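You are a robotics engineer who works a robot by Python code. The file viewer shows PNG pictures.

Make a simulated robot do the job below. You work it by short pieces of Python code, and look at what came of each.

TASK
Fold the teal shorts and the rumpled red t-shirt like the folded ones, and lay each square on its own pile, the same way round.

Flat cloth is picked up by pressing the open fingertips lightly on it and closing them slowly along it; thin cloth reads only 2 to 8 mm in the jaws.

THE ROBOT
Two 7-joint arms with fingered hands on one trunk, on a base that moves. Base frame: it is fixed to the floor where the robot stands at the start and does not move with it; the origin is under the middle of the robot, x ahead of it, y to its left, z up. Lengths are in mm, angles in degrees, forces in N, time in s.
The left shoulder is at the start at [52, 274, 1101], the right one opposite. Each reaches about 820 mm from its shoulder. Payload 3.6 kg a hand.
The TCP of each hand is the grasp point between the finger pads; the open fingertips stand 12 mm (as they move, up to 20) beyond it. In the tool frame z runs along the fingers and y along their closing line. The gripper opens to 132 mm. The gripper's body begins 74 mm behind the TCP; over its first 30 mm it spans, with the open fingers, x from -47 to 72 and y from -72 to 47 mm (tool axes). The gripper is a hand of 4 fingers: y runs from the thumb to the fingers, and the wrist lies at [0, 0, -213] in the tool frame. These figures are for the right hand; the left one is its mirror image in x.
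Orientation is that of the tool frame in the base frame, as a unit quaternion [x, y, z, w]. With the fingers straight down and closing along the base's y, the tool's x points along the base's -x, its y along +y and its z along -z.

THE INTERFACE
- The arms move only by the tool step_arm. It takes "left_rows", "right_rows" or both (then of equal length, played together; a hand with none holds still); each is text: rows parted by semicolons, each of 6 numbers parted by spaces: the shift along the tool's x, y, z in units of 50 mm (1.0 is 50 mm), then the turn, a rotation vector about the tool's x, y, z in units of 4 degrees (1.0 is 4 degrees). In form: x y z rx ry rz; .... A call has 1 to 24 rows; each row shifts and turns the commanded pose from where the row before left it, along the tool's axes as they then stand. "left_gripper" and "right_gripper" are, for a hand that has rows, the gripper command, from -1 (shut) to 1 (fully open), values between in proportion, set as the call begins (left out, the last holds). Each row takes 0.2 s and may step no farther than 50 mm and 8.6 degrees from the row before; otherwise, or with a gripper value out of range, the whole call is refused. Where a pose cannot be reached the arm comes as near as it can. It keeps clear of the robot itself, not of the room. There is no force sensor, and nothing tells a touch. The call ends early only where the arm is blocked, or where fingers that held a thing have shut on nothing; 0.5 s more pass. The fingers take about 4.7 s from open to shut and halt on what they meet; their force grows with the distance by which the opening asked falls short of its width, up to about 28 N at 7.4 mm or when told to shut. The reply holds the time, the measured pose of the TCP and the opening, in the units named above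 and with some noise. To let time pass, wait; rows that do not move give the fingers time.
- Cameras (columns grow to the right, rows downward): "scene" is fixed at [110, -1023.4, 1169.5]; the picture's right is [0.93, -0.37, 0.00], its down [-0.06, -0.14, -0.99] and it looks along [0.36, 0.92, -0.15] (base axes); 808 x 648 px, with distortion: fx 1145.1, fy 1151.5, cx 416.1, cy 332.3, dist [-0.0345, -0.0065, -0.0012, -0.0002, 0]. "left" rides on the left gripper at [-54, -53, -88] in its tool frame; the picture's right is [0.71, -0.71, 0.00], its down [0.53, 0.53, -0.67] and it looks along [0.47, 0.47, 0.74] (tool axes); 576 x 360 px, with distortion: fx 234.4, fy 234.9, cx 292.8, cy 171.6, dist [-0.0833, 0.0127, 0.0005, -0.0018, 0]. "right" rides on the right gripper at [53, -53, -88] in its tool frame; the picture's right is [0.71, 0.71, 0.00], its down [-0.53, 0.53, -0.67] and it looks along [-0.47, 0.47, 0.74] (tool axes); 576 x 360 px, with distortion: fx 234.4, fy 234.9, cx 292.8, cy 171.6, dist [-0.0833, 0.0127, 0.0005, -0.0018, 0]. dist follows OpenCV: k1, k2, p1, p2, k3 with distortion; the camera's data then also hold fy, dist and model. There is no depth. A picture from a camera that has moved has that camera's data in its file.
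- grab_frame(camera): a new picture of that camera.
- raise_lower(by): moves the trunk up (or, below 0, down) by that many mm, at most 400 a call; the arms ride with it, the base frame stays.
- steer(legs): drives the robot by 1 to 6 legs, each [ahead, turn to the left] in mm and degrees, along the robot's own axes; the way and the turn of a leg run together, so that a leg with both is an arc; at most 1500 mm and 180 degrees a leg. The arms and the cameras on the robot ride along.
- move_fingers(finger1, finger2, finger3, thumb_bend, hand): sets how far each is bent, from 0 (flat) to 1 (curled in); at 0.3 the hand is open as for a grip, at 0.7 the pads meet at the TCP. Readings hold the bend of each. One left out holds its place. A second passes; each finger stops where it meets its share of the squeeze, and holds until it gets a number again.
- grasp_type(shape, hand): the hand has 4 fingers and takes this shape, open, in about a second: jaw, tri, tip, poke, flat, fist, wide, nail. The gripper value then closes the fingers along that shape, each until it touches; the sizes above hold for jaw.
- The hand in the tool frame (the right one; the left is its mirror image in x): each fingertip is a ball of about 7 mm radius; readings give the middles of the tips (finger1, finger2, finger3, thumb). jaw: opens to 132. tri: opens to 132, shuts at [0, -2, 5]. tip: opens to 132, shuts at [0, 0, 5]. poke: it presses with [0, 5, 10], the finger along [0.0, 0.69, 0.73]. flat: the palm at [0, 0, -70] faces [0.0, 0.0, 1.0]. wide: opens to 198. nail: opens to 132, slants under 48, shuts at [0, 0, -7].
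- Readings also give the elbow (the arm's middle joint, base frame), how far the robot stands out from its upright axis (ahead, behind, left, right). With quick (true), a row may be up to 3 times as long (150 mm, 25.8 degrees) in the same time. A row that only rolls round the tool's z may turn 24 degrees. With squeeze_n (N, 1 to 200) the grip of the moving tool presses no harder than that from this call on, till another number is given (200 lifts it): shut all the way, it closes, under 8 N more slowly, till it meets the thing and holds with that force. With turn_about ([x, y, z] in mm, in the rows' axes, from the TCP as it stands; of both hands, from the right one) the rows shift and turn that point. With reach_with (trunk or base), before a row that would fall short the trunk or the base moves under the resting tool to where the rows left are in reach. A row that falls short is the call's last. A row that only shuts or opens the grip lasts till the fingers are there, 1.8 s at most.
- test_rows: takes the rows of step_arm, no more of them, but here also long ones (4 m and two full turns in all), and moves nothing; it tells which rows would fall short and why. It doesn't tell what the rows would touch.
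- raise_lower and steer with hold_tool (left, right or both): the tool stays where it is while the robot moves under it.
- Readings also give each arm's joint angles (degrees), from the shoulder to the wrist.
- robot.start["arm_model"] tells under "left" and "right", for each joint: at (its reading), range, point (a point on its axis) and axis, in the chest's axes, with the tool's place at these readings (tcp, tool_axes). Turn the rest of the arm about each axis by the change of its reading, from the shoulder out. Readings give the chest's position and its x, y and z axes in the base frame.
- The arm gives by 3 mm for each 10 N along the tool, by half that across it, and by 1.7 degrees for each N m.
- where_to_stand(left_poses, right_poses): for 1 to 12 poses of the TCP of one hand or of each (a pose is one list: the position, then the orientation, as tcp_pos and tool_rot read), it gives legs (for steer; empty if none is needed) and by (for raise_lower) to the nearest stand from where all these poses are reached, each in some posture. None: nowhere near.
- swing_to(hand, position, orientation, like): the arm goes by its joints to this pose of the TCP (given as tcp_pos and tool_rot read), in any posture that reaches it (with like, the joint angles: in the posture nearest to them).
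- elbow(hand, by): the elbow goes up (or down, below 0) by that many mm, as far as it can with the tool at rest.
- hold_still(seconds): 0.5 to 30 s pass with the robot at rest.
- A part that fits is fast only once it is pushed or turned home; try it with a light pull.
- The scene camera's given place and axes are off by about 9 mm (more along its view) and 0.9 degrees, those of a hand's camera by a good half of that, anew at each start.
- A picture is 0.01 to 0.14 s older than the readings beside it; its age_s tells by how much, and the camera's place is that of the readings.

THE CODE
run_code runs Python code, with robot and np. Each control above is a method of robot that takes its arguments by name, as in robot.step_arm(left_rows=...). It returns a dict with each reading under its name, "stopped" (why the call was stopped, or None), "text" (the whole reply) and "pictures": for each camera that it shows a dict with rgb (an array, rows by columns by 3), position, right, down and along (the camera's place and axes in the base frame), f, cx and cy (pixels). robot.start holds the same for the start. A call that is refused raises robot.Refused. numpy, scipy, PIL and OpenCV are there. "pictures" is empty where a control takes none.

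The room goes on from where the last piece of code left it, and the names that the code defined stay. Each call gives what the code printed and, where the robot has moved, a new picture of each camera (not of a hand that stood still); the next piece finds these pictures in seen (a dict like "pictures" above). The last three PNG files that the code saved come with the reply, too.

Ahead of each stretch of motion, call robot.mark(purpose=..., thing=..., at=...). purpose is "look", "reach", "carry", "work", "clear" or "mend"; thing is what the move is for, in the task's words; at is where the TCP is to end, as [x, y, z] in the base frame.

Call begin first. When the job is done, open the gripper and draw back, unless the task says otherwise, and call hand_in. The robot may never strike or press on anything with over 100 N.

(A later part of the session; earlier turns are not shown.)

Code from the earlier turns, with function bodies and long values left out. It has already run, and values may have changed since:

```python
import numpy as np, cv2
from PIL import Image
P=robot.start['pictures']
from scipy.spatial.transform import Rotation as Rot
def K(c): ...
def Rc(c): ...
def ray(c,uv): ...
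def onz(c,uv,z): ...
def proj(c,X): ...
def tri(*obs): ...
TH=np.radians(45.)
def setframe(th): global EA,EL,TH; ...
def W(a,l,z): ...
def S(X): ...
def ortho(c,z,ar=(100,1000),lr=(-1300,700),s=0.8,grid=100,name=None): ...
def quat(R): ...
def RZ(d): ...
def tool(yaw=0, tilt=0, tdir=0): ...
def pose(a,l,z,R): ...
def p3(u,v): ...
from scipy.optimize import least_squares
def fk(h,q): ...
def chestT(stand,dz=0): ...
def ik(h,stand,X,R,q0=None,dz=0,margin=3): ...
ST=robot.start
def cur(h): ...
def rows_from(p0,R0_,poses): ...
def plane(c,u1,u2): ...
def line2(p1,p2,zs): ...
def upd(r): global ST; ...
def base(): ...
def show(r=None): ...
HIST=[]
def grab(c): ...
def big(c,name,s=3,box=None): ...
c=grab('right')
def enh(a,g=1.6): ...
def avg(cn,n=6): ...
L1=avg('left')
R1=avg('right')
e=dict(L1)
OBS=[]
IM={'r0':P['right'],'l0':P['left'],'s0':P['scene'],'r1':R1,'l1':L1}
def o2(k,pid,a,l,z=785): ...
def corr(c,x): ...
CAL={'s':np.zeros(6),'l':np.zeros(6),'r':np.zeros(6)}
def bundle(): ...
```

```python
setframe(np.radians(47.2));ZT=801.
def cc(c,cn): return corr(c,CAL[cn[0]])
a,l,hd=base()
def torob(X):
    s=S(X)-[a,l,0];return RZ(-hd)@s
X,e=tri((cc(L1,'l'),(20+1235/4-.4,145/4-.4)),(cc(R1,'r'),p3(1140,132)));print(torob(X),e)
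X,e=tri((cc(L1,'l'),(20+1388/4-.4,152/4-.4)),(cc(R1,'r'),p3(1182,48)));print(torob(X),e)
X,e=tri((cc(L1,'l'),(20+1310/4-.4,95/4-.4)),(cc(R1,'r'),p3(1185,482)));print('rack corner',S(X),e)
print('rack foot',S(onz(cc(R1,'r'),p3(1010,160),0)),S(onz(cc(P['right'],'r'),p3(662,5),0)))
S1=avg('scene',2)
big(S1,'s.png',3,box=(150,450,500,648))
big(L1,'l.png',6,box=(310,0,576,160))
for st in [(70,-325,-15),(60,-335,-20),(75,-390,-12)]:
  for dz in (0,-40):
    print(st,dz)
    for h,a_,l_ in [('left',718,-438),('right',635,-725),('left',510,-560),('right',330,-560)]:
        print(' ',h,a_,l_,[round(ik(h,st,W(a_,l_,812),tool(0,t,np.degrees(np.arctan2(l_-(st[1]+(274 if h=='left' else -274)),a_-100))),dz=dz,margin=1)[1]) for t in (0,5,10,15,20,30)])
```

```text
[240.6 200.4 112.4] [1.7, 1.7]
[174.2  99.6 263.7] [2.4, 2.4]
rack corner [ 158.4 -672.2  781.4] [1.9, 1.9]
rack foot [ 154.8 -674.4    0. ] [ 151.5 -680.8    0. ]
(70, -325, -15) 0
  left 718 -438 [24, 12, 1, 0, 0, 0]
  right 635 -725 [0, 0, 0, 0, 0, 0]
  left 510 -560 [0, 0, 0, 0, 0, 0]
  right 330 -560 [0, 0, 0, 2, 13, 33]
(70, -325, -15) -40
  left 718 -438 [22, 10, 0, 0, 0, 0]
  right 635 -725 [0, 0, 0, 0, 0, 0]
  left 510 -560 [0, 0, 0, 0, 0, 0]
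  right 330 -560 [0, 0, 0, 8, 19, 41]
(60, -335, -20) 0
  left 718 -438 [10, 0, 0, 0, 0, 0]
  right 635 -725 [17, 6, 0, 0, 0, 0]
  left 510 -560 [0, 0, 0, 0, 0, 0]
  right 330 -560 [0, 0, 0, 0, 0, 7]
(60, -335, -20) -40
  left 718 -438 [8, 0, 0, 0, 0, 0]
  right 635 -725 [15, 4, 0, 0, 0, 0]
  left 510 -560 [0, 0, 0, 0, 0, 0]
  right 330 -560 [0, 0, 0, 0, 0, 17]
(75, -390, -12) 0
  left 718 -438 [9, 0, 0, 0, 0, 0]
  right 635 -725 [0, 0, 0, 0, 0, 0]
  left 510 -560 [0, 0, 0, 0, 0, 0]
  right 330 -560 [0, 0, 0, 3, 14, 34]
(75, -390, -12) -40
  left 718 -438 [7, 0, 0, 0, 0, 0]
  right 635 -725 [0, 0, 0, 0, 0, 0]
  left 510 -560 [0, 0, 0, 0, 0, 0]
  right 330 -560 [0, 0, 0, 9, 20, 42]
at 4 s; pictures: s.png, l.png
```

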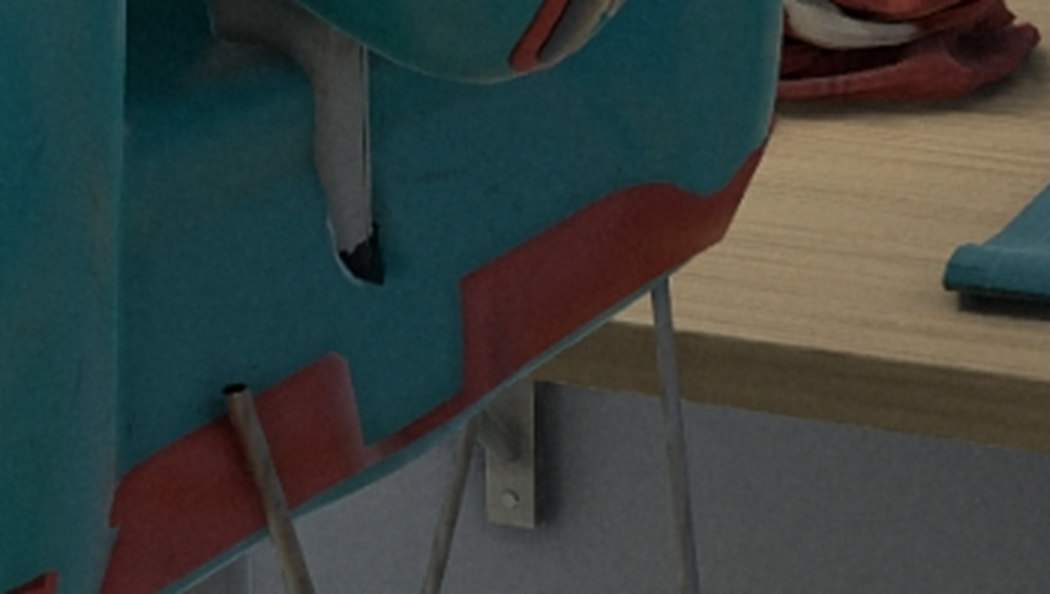

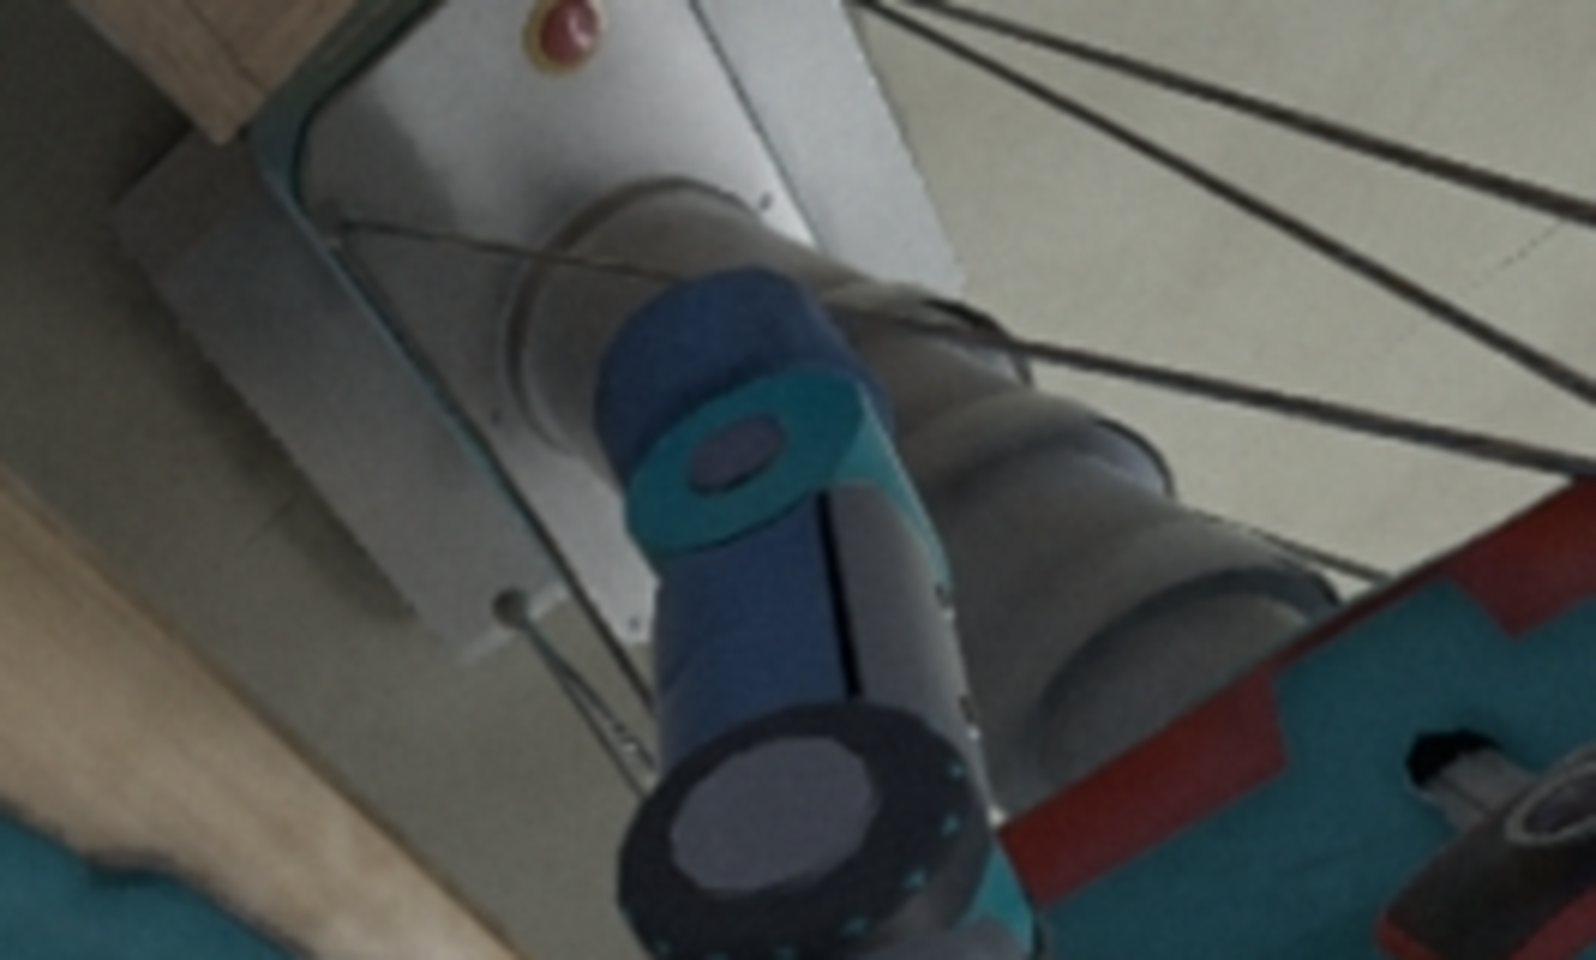

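```python
def q6(u,v): return (310+(u+.5)/6-.5,(v+.5)/6-.5)
def q3(u,v): return (150+(u+.5)/3-.5,450+(v+.5)/3-.5)
Lc,Sc,Rr=cc(L1,'l'),cc(S1,'s'),cc(R1,'r')
pl=plane(Lc,q6(345,230),q6(650,700));ps=plane(Sc,q3(660,285),q3(690,590))
print([torob(x) for x in line2(pl,ps,(264,770,801,870))])
pl=plane(Lc,q6(345,225),q6(1596,465));ps=plane(Sc,q3(237,392),q3(302,590))
print([torob(x) for x in line2(pl,ps,(264,770,801,870))])
X,e=tri((Lc,q6(1480,590)),(Sc,q3(335,355)));print(torob(X),e)
X,e=tri((Lc,q6(1283,765)),(Sc,q3(465,280)));print(torob(X),e)
X,e=tri((Lc,q6(1275,675)),(Sc,q3(465,388)));print(torob(X),e)
o,d=ray(Sc,q3(722,240))
for t in (900,950,1000,1050,1100): print(torob(o+d*t))
```

```text
[array([179.7,  98. , 264. ]), array([107. , 142.1, 770. ]), array([102.6, 144.8, 801. ]), array([ 92.6, 150.8, 870. ])]
[array([180.,  99., 264.]), array([125.6, -44.7, 770. ]), array([122.3, -53.5, 801. ]), array([114.9, -73.1, 870. ])]
[110.8 -33.1 882.2] [5.7, 5.7]
[106.8  25.5 887. ] [0.7, 0.7]
[114.6  11.1 865.2] [1.2, 1.2]
[153.5  76.8 887.7]
[131.7 119.  871.8]
[110.  161.1 855.8]
[ 88.3 203.2 839.9]
[ 66.6 245.3 823.9]
at 4 s; pictures: none, as the robot has not moved
```

```python
robot.mark(purpose='reach',thing='teal shorts',at=[float(v) for v in W(430,-570,1053)])
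r=upd(robot.steer(legs=[[62,62],[24,15]]));show()
R2=avg('right');L2=avg('left');IM['r2']=R2;IM['l2']=L2
def oo(c,cn,name,z=None,ar=(230,830),lr=(-1050,-50),s=1.6,g=1.3,grid=50):
    e=cc(c,cn);e['rgb']=enh(c['rgb'],g);return ortho(e,ZT+5 if z is None else z,ar=ar,lr=lr,s=s,name=name,grid=grid)
oo(R2,'r','o_right.png');oo(L2,'l','o_left.png',lr=(-700,300))
```

```text
t 8.7 stopped stopped in leg 2: the robot was blocked; the commanded pose is now the measured one base [  39.7 -358.2  -29.8] chest [304.8, -209.7, 1073.2]
left [ 534.8 -385.3 1102.8] z [-0.0, -0.0, -1.0] y [0.5, 0.87, -0.0] gap 131.9 bend [0.3, 0.3, 0.3, 0.3] q [120.0, 65.4, -85.5, 95.4, -58.5, 97.6, -34.4] elb [ 487.2 -103.6 1262.9]
right [ 306.3 -678.6 1052.8] z [-0.01, -0.0, -1.0] y [0.49, 0.87, -0.01] gap 131.9 bend [0.3, 0.3, 0.3, 0.3] q [106.9, 56.2, -67.8, 108.6, 115.3, -98.4, -11.8] elb [ 100.3 -873.5 1214.8]
at 9 s; pictures: scene, right, left, o_right.png, o_left.png
```

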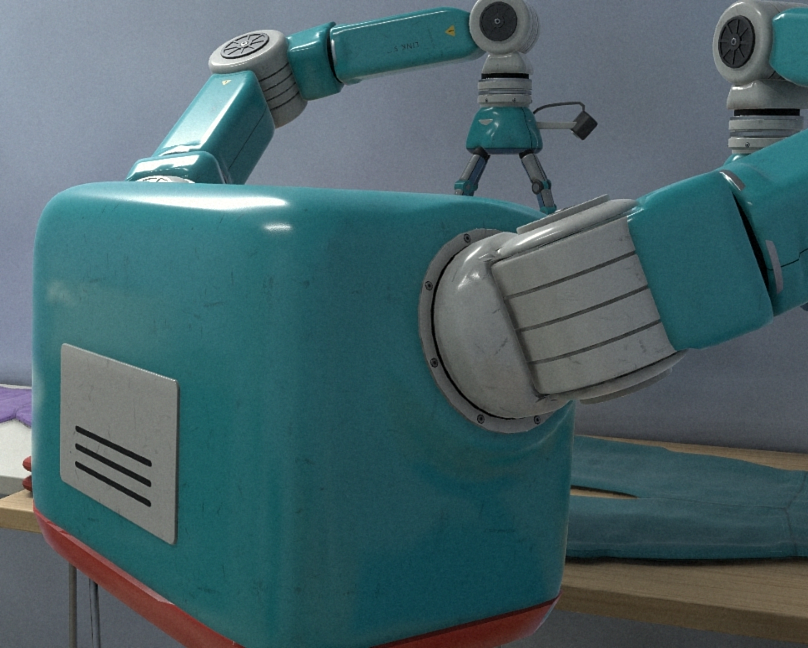

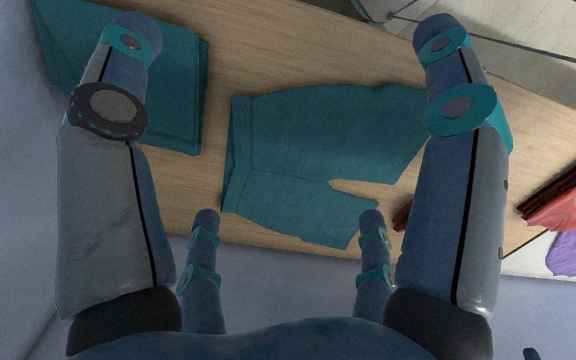

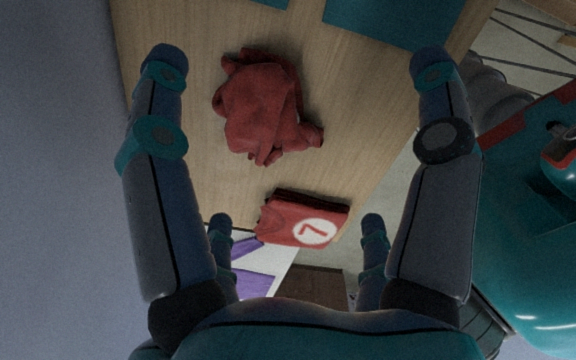

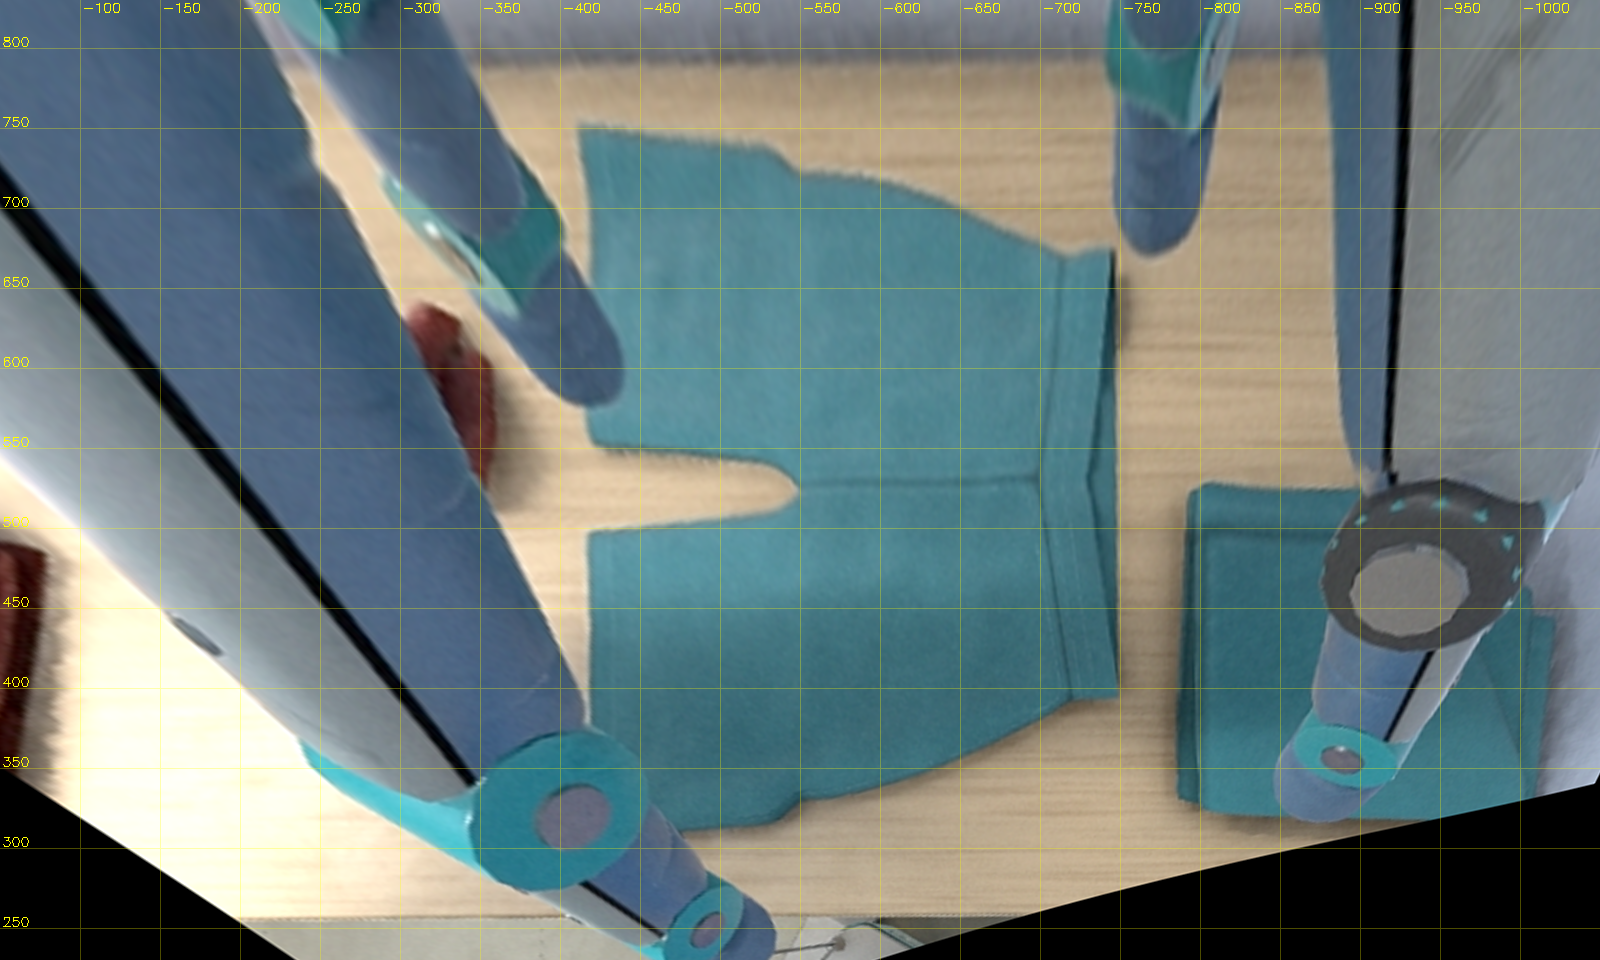

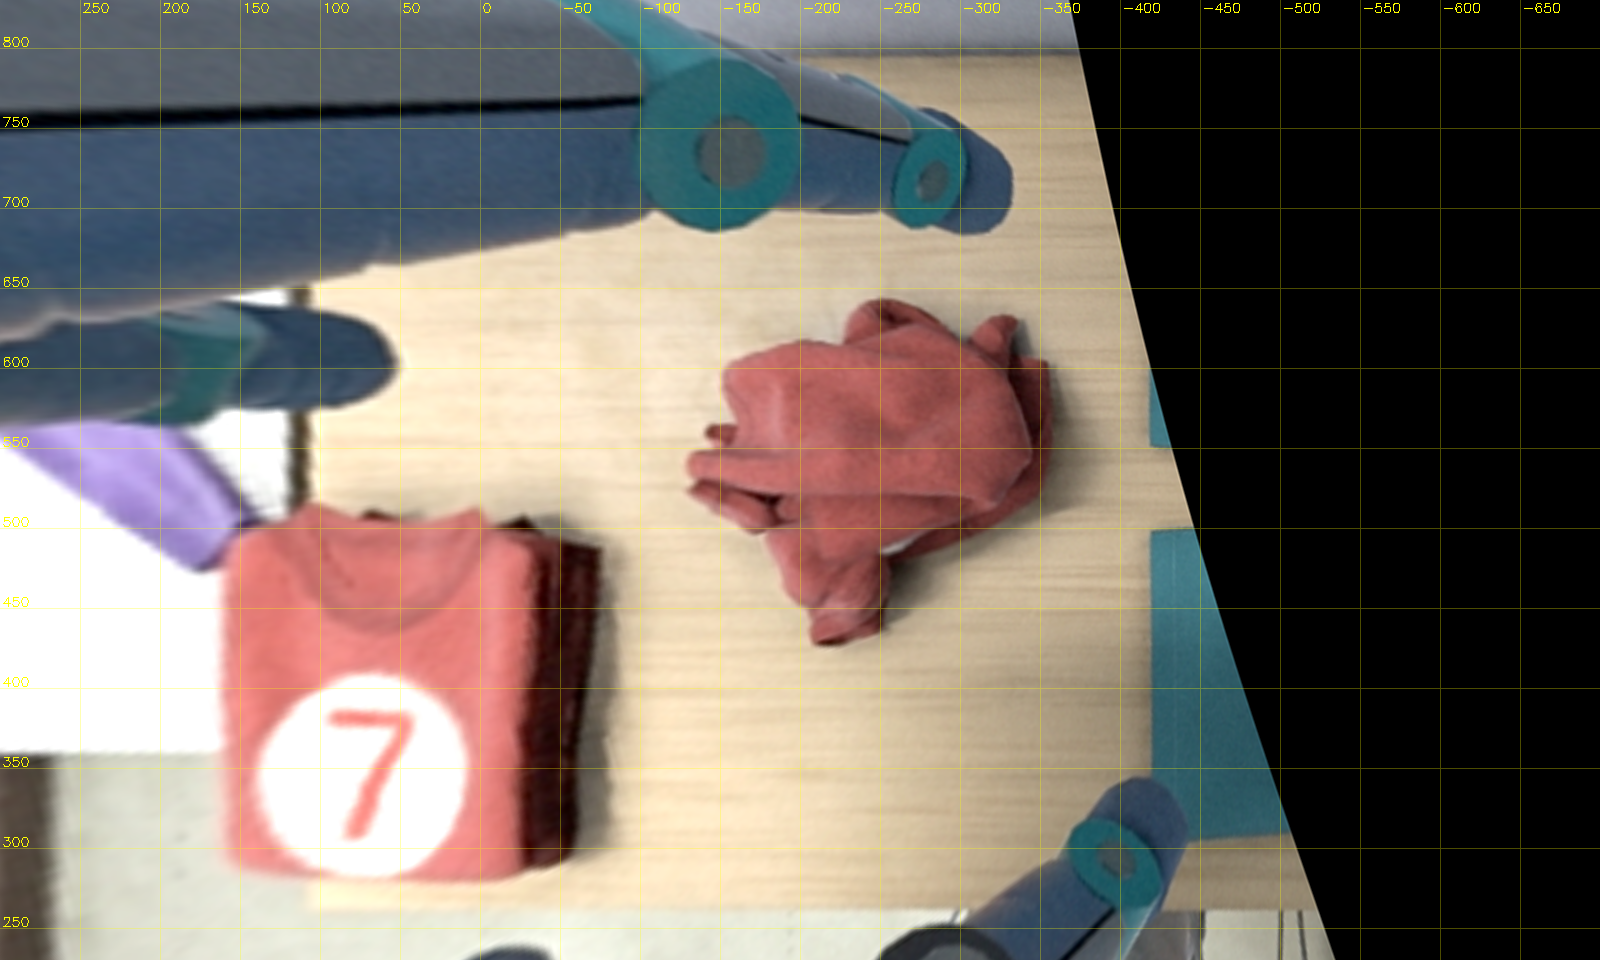

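```python
robot.mark(purpose='reach',thing='teal shorts',at=[float(v) for v in W(440,-610,1053)])
r=upd(robot.steer(legs=[[0,16],[52,0]]));show()
R3=avg('right');L3=avg('left');IM['r3']=R3;IM['l3']=L3
oo(R3,'r','o_right.png',g=1.2);big(R3,'r.png')
```

```text
t 11.2 stopped None base [  94.1 -381.   -13.2] chest [354.7, -183.5, 1073.0]
left [ 573.7 -267.3 1102.8] z [0.0, -0.01, -1.0] y [0.23, 0.97, -0.01] gap 131.9 bend [0.3, 0.3, 0.3, 0.3] q [120.0, 65.4, -85.4, 95.4, -58.5, 97.6, -34.4] elb [ 447.3  -10.7 1262.8]
right [ 438. -613. 1053.] z [-0.01, -0.0, -1.0] y [0.22, 0.97, -0.0] gap 131.9 bend [0.3, 0.3, 0.3, 0.3] q [106.9, 56.2, -67.8, 108.6, 115.3, -98.4, -11.8] elb [ 294.7 -858.4 1215. ]
at 11 s; pictures: scene, right, left, o_right.png, r.png
```

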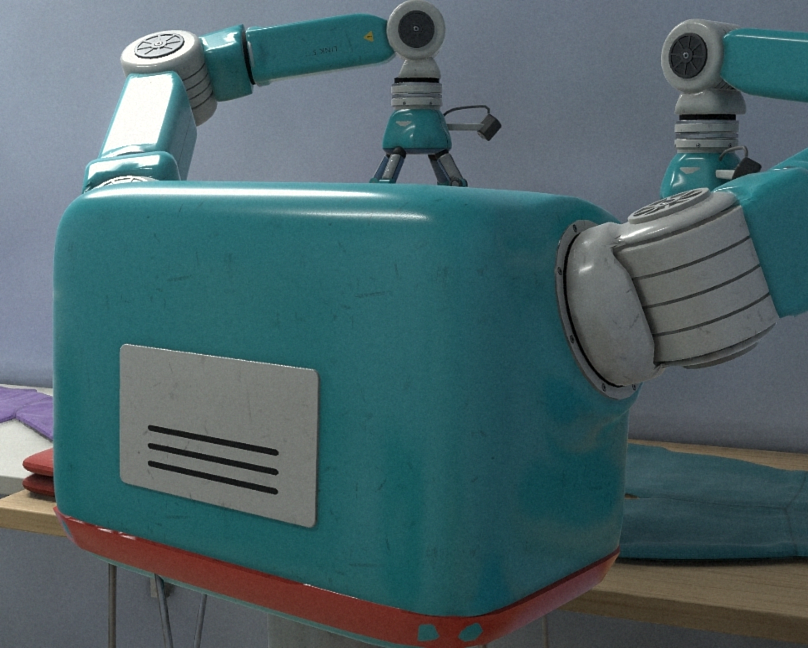

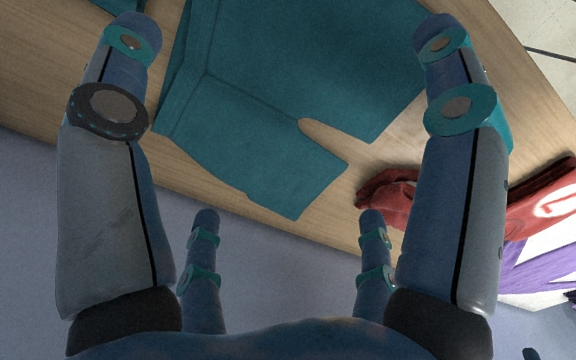

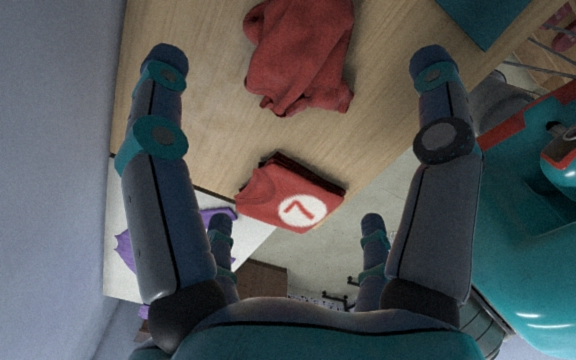

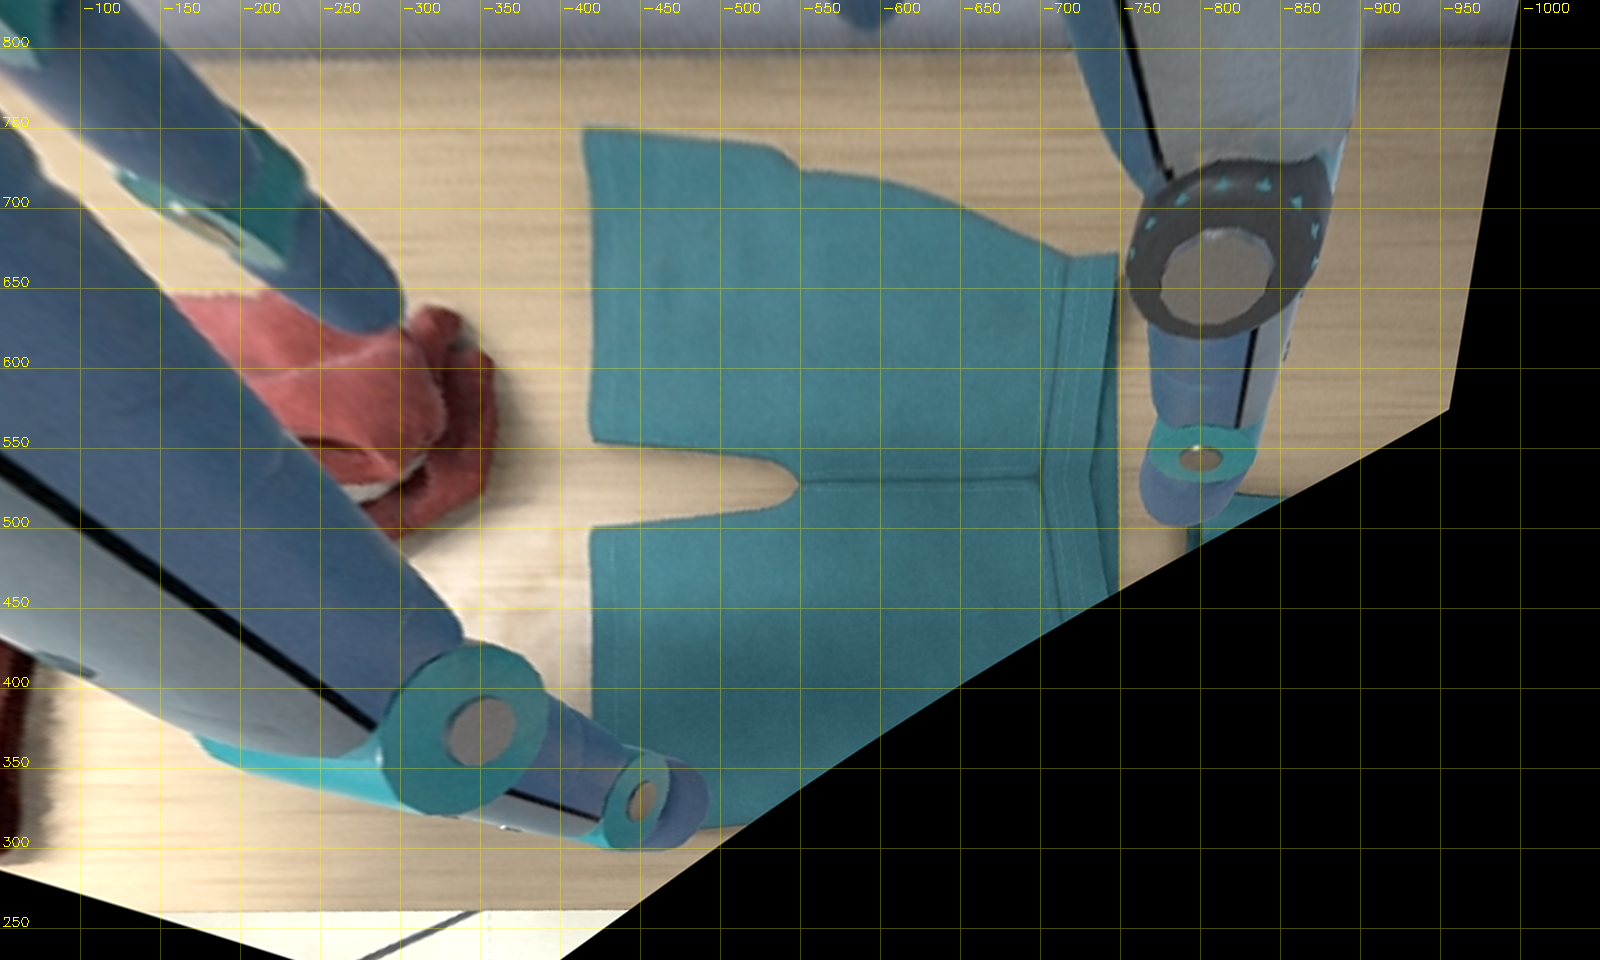

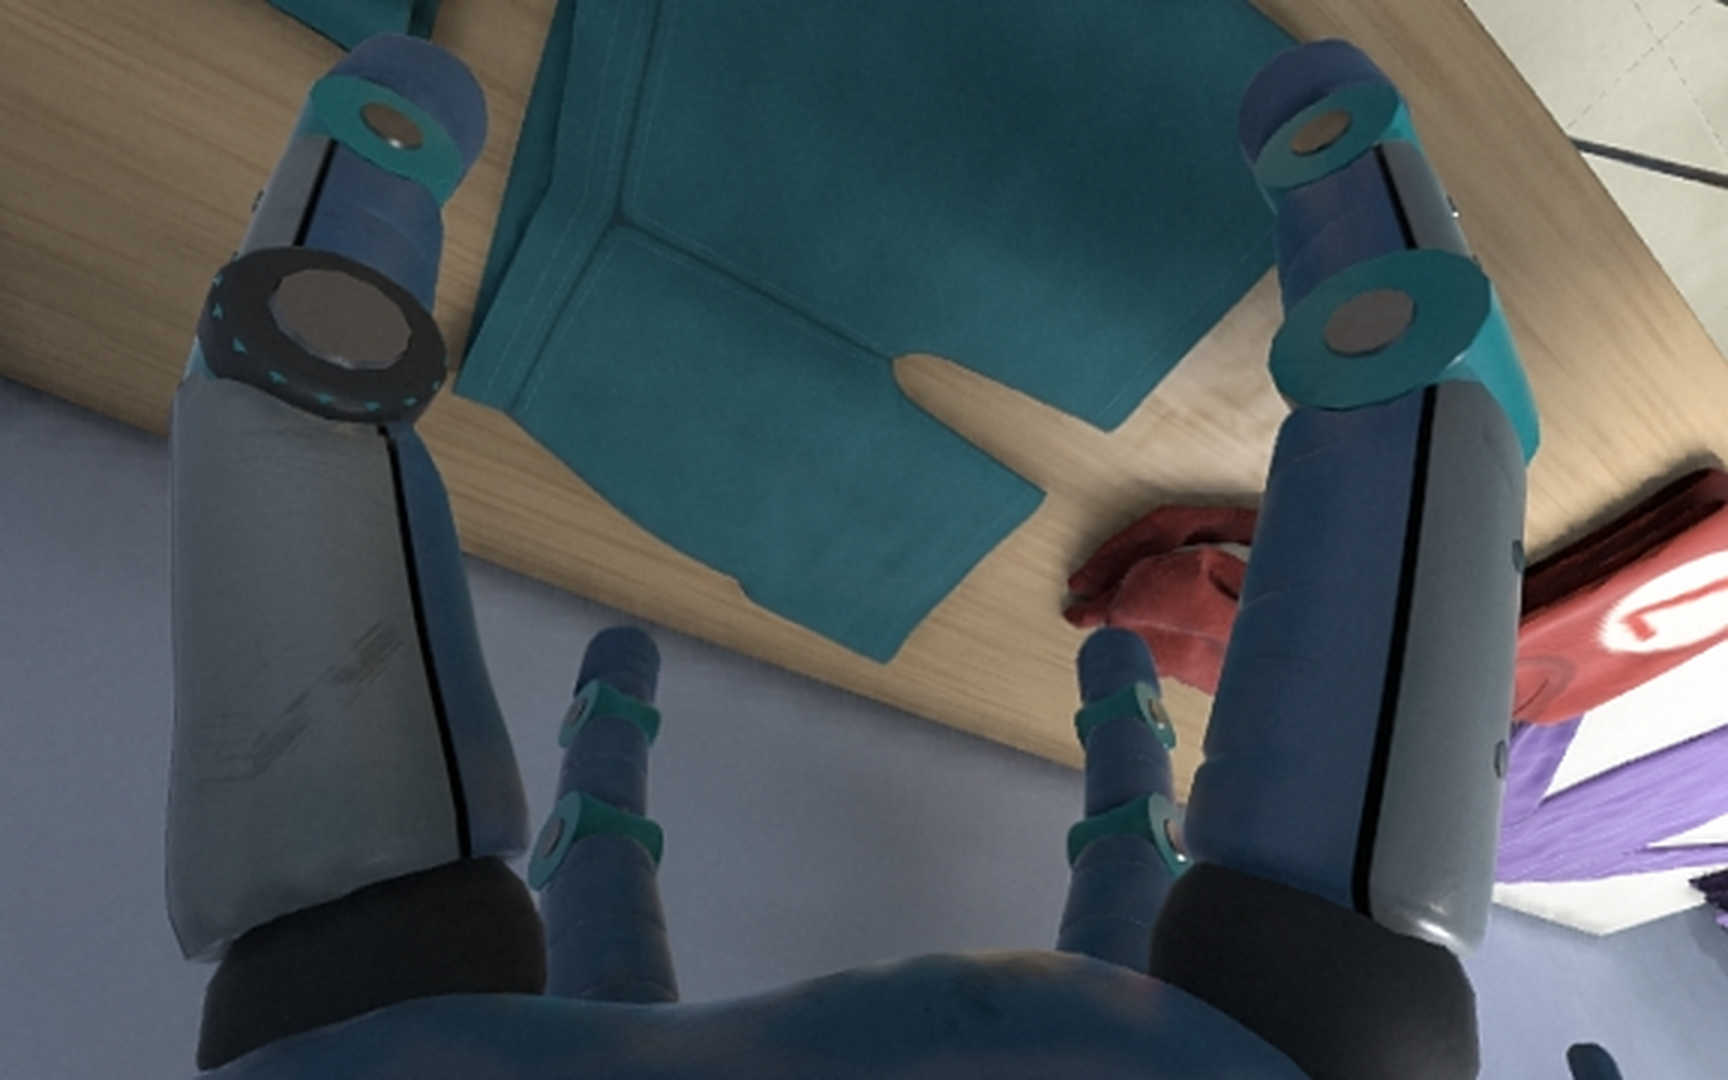

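```python
from scipy.spatial.transform import Slerp
from scipy.interpolate import PchipInterpolator, CubicSpline
CMD={}
def sync(h=None):
    for k in ([h] if h else ['left','right']): CMD[k]=cur(k)
sync()
def path(h,wps,n,ease=True,spline=True,ts=None):
    p0,Rs=CMD[h];Ps=np.array([p0]+[W(*w[:3]) for w in wps]);Rl=[Rs]
    for w in wps: Rl.append(w[3] if len(w)>3 and w[3] is not None else Rl[-1])
    if ts is None:
        d=[max(np.linalg.norm(Ps[i+1]-Ps[i]),5.8*np.degrees(Rot.from_matrix(Rl[i].T@Rl[i+1]).magnitude()),1e-3) for i in range(len(wps))]
        t=np.r_[0,np.cumsum(d)];t/=t[-1]
    else: t=np.r_[0,ts]
    u=np.arange(1,n+1)/n
    if ease: u=0.45*u+0.55*(3*u**2-2*u**3)
    u=np.clip(u,0,1)
    Q=np.array([S(p) for p in Ps])
    pp=PchipInterpolator(t,Q)(u) if spline and len(wps)>1 else np.array([np.interp(u,t,Q[:,i]) for i in range(3)]).T
    RR=Slerp(t,Rot.from_matrix(np.array(Rl)))(u).as_matrix()
    return [(W(*p),R) for p,R in zip(pp,RR)]
def okrows(h,ps,lim=(49,8.4)):
    p,R=CMD[h]
    for P_,R_ in ps:
        if np.linalg.norm(P_-p)>lim[0] or np.degrees(Rot.from_matrix(R.T@R_).magnitude())>lim[1]: return False
        p,R=P_,R_
    return True
def plan(left=None,right=None,n=None,v=45,**kw):
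    H={h:w for h,w in (('left',left),('right',right)) if w is not None}
    n=n or 1
    while True:
        PS={h:path(h,w,n,**kw) for h,w in H.items()}
        if all(okrows(h,ps,(min(v,49),8.4)) for h,ps in PS.items()): return PS
        n+=1
def test(PS):
    r=robot.test_rows(**{h+'_rows':rows_from(*CMD[h],ps[::max(1,-(-len(ps)//24))][:23]+[ps[-1]]) for h,ps in PS.items()});print(len(next(iter(PS.values()))),r['text']);return r
def run(PS,lg=None,rg=None,quiet=False,**kw):
    n=len(next(iter(PS.values())))
    for i in range(0,n,24):
        a={h+'_rows':rows_from(*CMD[h],ps[i:i+24]) for h,ps in PS.items()}
        if lg is not None: a['left_gripper']=lg
        if rg is not None: a['right_gripper']=rg
        r=upd(robot.step_arm(**a,**kw))
        for cn,c in r['pictures'].items(): HIST.append((cn,c))
        for h,ps in PS.items(): CMD[h]=ps[i:i+24][-1]
        if r['stopped']:
            print('STOPPED',r['stopped']);sync();break
    if not quiet:
        show()
        for h in PS: print(h,'cmd',S(CMD[h][0]),'tips',r[h+'_fingertips'])
    return r
def go(left=None,right=None,n=None,v=45,lg=None,rg=None,ease=True,spline=True,ts=None,**kw):
    return run(plan(left,right,n,v,ease=ease,spline=spline,ts=ts),lg,rg,**kw)
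def mark(p,t,a,l,z): robot.mark(purpose=p,thing=t,at=[round(float(v),1) for v in W(a,l,z)])
def G(gap): return float(np.clip(gap/66.-1,-1,1))
TL=tool(-90,0);TR=tool(-90,0)
PS=plan(left=[(728,-438,870,TL),(728,-438,812,TL)],right=[(650,-728,870,TR),(650,-728,812,TR)]);test(PS)
for t in (0,5,10):
    print(t,ik('left',base(),W(728,-438,812),tool(-90,t,-35),margin=1),ik('left',base(),W(330,-438,830),tool(-90,t,-90),margin=1))
```

```text
14 left hand would fall short: row 12, 14 (row 12: the arm is stretched; short by 9.0 mm and 1.0 degrees; the last pose is in reach with the trunk moved by -50.0 mm; with reach_with the robot looks for a place from which the rows are in reach)
left fingertips at the last pose, as now bent (base frame): [[869.0, 187.0, 808.0], [865.0, 290.0, 809.0], [761.0, 286.0, 809.0], [766.0, 183.0, 808.0]]
right fingertips at the last pose, as now bent (base frame): [[922.0, 30.0, 809.0], [1024.0, 34.0, 809.0], [1028.0, -68.0, 809.0], [926.0, -72.0, 809.0]]
0 (array([  92.7,    4.5,  -92.7,   11.1,  -72. ,   81. , -143.2]), np.float64(2.8439074201963717)) (array([111.1,  19.7, -96.3, 123. , -87.2,  61.2, -44.3]), np.float64(0.008935549847884158))
5 (array([  93.1,   16.3,  -92.9,   35.7,  -75.3,   72.8, -130.6]), np.float64(0.0016043218968423293)) (array([108.9,  22.4, -95.7, 126.9, -94.1,  59.6, -40.6]), np.float64(0.0015109030332047713))
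10 (array([  93.1,   22.4,  -93.3,   48.5,  -79.3,   66.1, -123.1]), np.float64(0.0009073978304585142)) (array([ 105.9,   25. ,  -95. ,  130.5, -101.4,   58.9,  -37.1]), np.float64(0.007347028165164873))
at 11 s; pictures: scene
```

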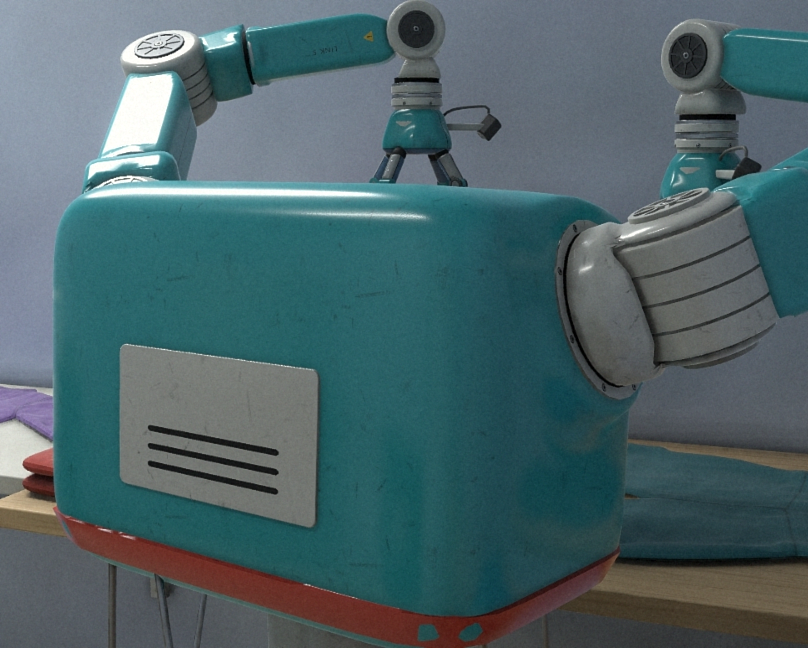

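```python
TL=tool(-90,7,-50);TR=tool(-90,0)
mark('reach','teal shorts',724,-440,812)
upd(robot.grasp_type(shape='tip',hand='left'));print(ST['left_fingertips'],ST['left_bend'])
upd(robot.grasp_type(shape='tip',hand='right'));print(ST['right_fingertips'],ST['right_bend'])
r=go(left=[(690,-430,880,TL)],right=[(640,-722,870,TR)],n=14,lg=G(44),rg=G(44))
```

```text
[[-94.0, -0.1, -6.5], [0.5, 72.4, 4.5], [93.7, 0.4, -7.1], [-0.6, -73.2, 5.5]] [0.08, 0.3, 0.09, 0.24]
[[95.1, 0.0, -9.1], [0.0, 71.7, 5.1], [-95.3, -0.1, -9.3], [0.3, -72.9, 4.8]] [0.07, 0.3, 0.07, 0.28]
t 17.0 stopped None base [  94.1 -381.   -13.2] chest [354.7, -183.8, 1073.2]
left [ 688.8 -430.4  882. ] z [0.08, -0.09, -0.99] y [1.0, 0.01, 0.08] gap 43.4 bend [0.11, 0.57, 0.11, 0.57] q [96.3, 30.5, -84.5, 62.5, -81.3, 76.9, -116.0] elb [ 517.1 -167.1 1122.9]
right [ 639.  -722.7  872.4] z [-0.0, -0.0, -1.0] y [1.0, -0.0, -0.0] gap 42.6 bend [0.06, 0.57, 0.05, 0.57] q [91.8, 37.5, -82.6, 55.3, 98.5, -84.7, 22.5] elb [ 361.8 -804.3 1110. ]
left cmd [ 690. -430.  880.] tips [[-90.1, -0.5, -4.2], [0.3, 29.0, 4.8], [90.1, -0.2, -4.1], [-0.8, -28.4, 5.2]]
right cmd [ 640. -722.  870.] tips [[96.3, 0.1, -10.5], [0.1, 27.4, 6.3], [-96.8, -0.1, -9.4], [-0.2, -29.1, 5.4]]
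at 17 s; pictures: scene, right, left
```

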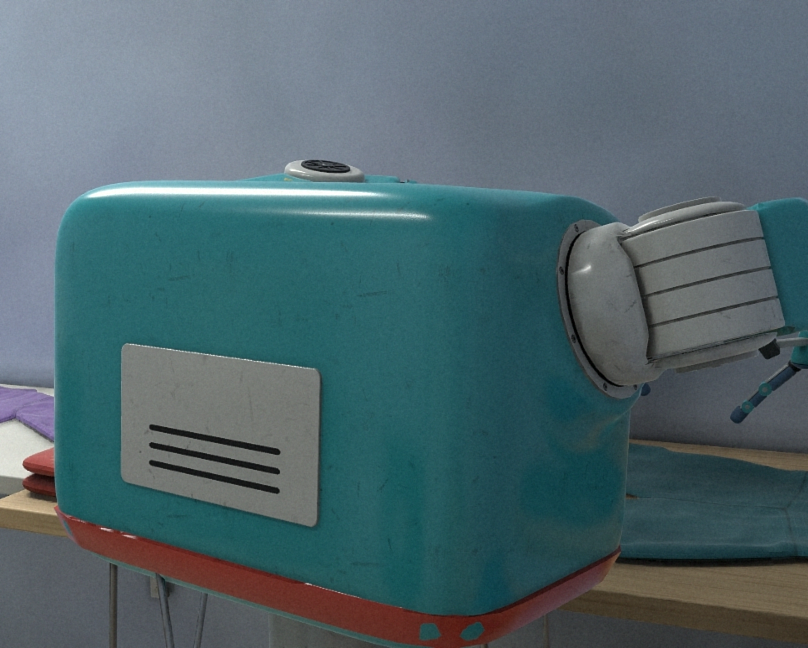

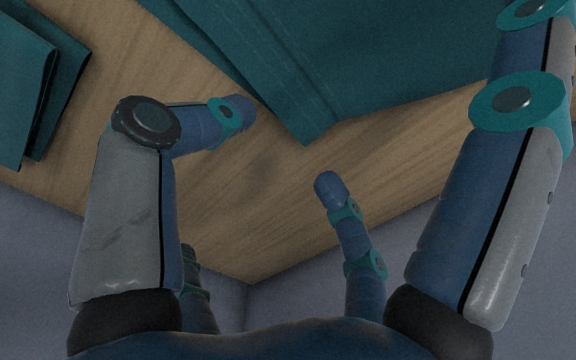

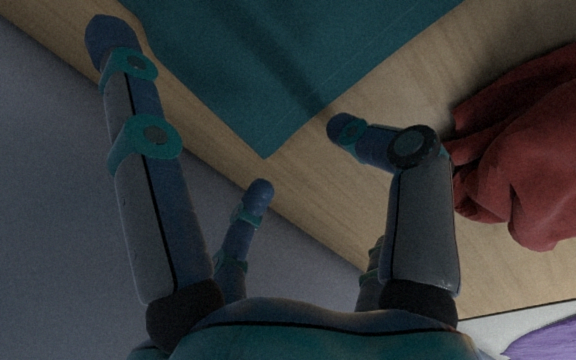

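```python
R4=avg('right');L4=avg('left');IM['r4']=R4;IM['l4']=L4
def bige(c,name,s=3,box=None,g=1.6):
    e=dict(c);e['rgb']=enh(c['rgb'],g);big(e,name,s,box)
bige(R4,'r.png');bige(L4,'l.png')
a=oo(R4,'r',None,ar=(480,820),lr=(-950,-620),s=2.5,g=1.6);b=oo(L4,'l',None,ar=(480,820),lr=(-600,-280),s=2.5,g=1.6)
Image.fromarray(np.hstack([b,a])).save('o.png')
```

```text
at 17 s; pictures: r.png, l.png, o.png
```

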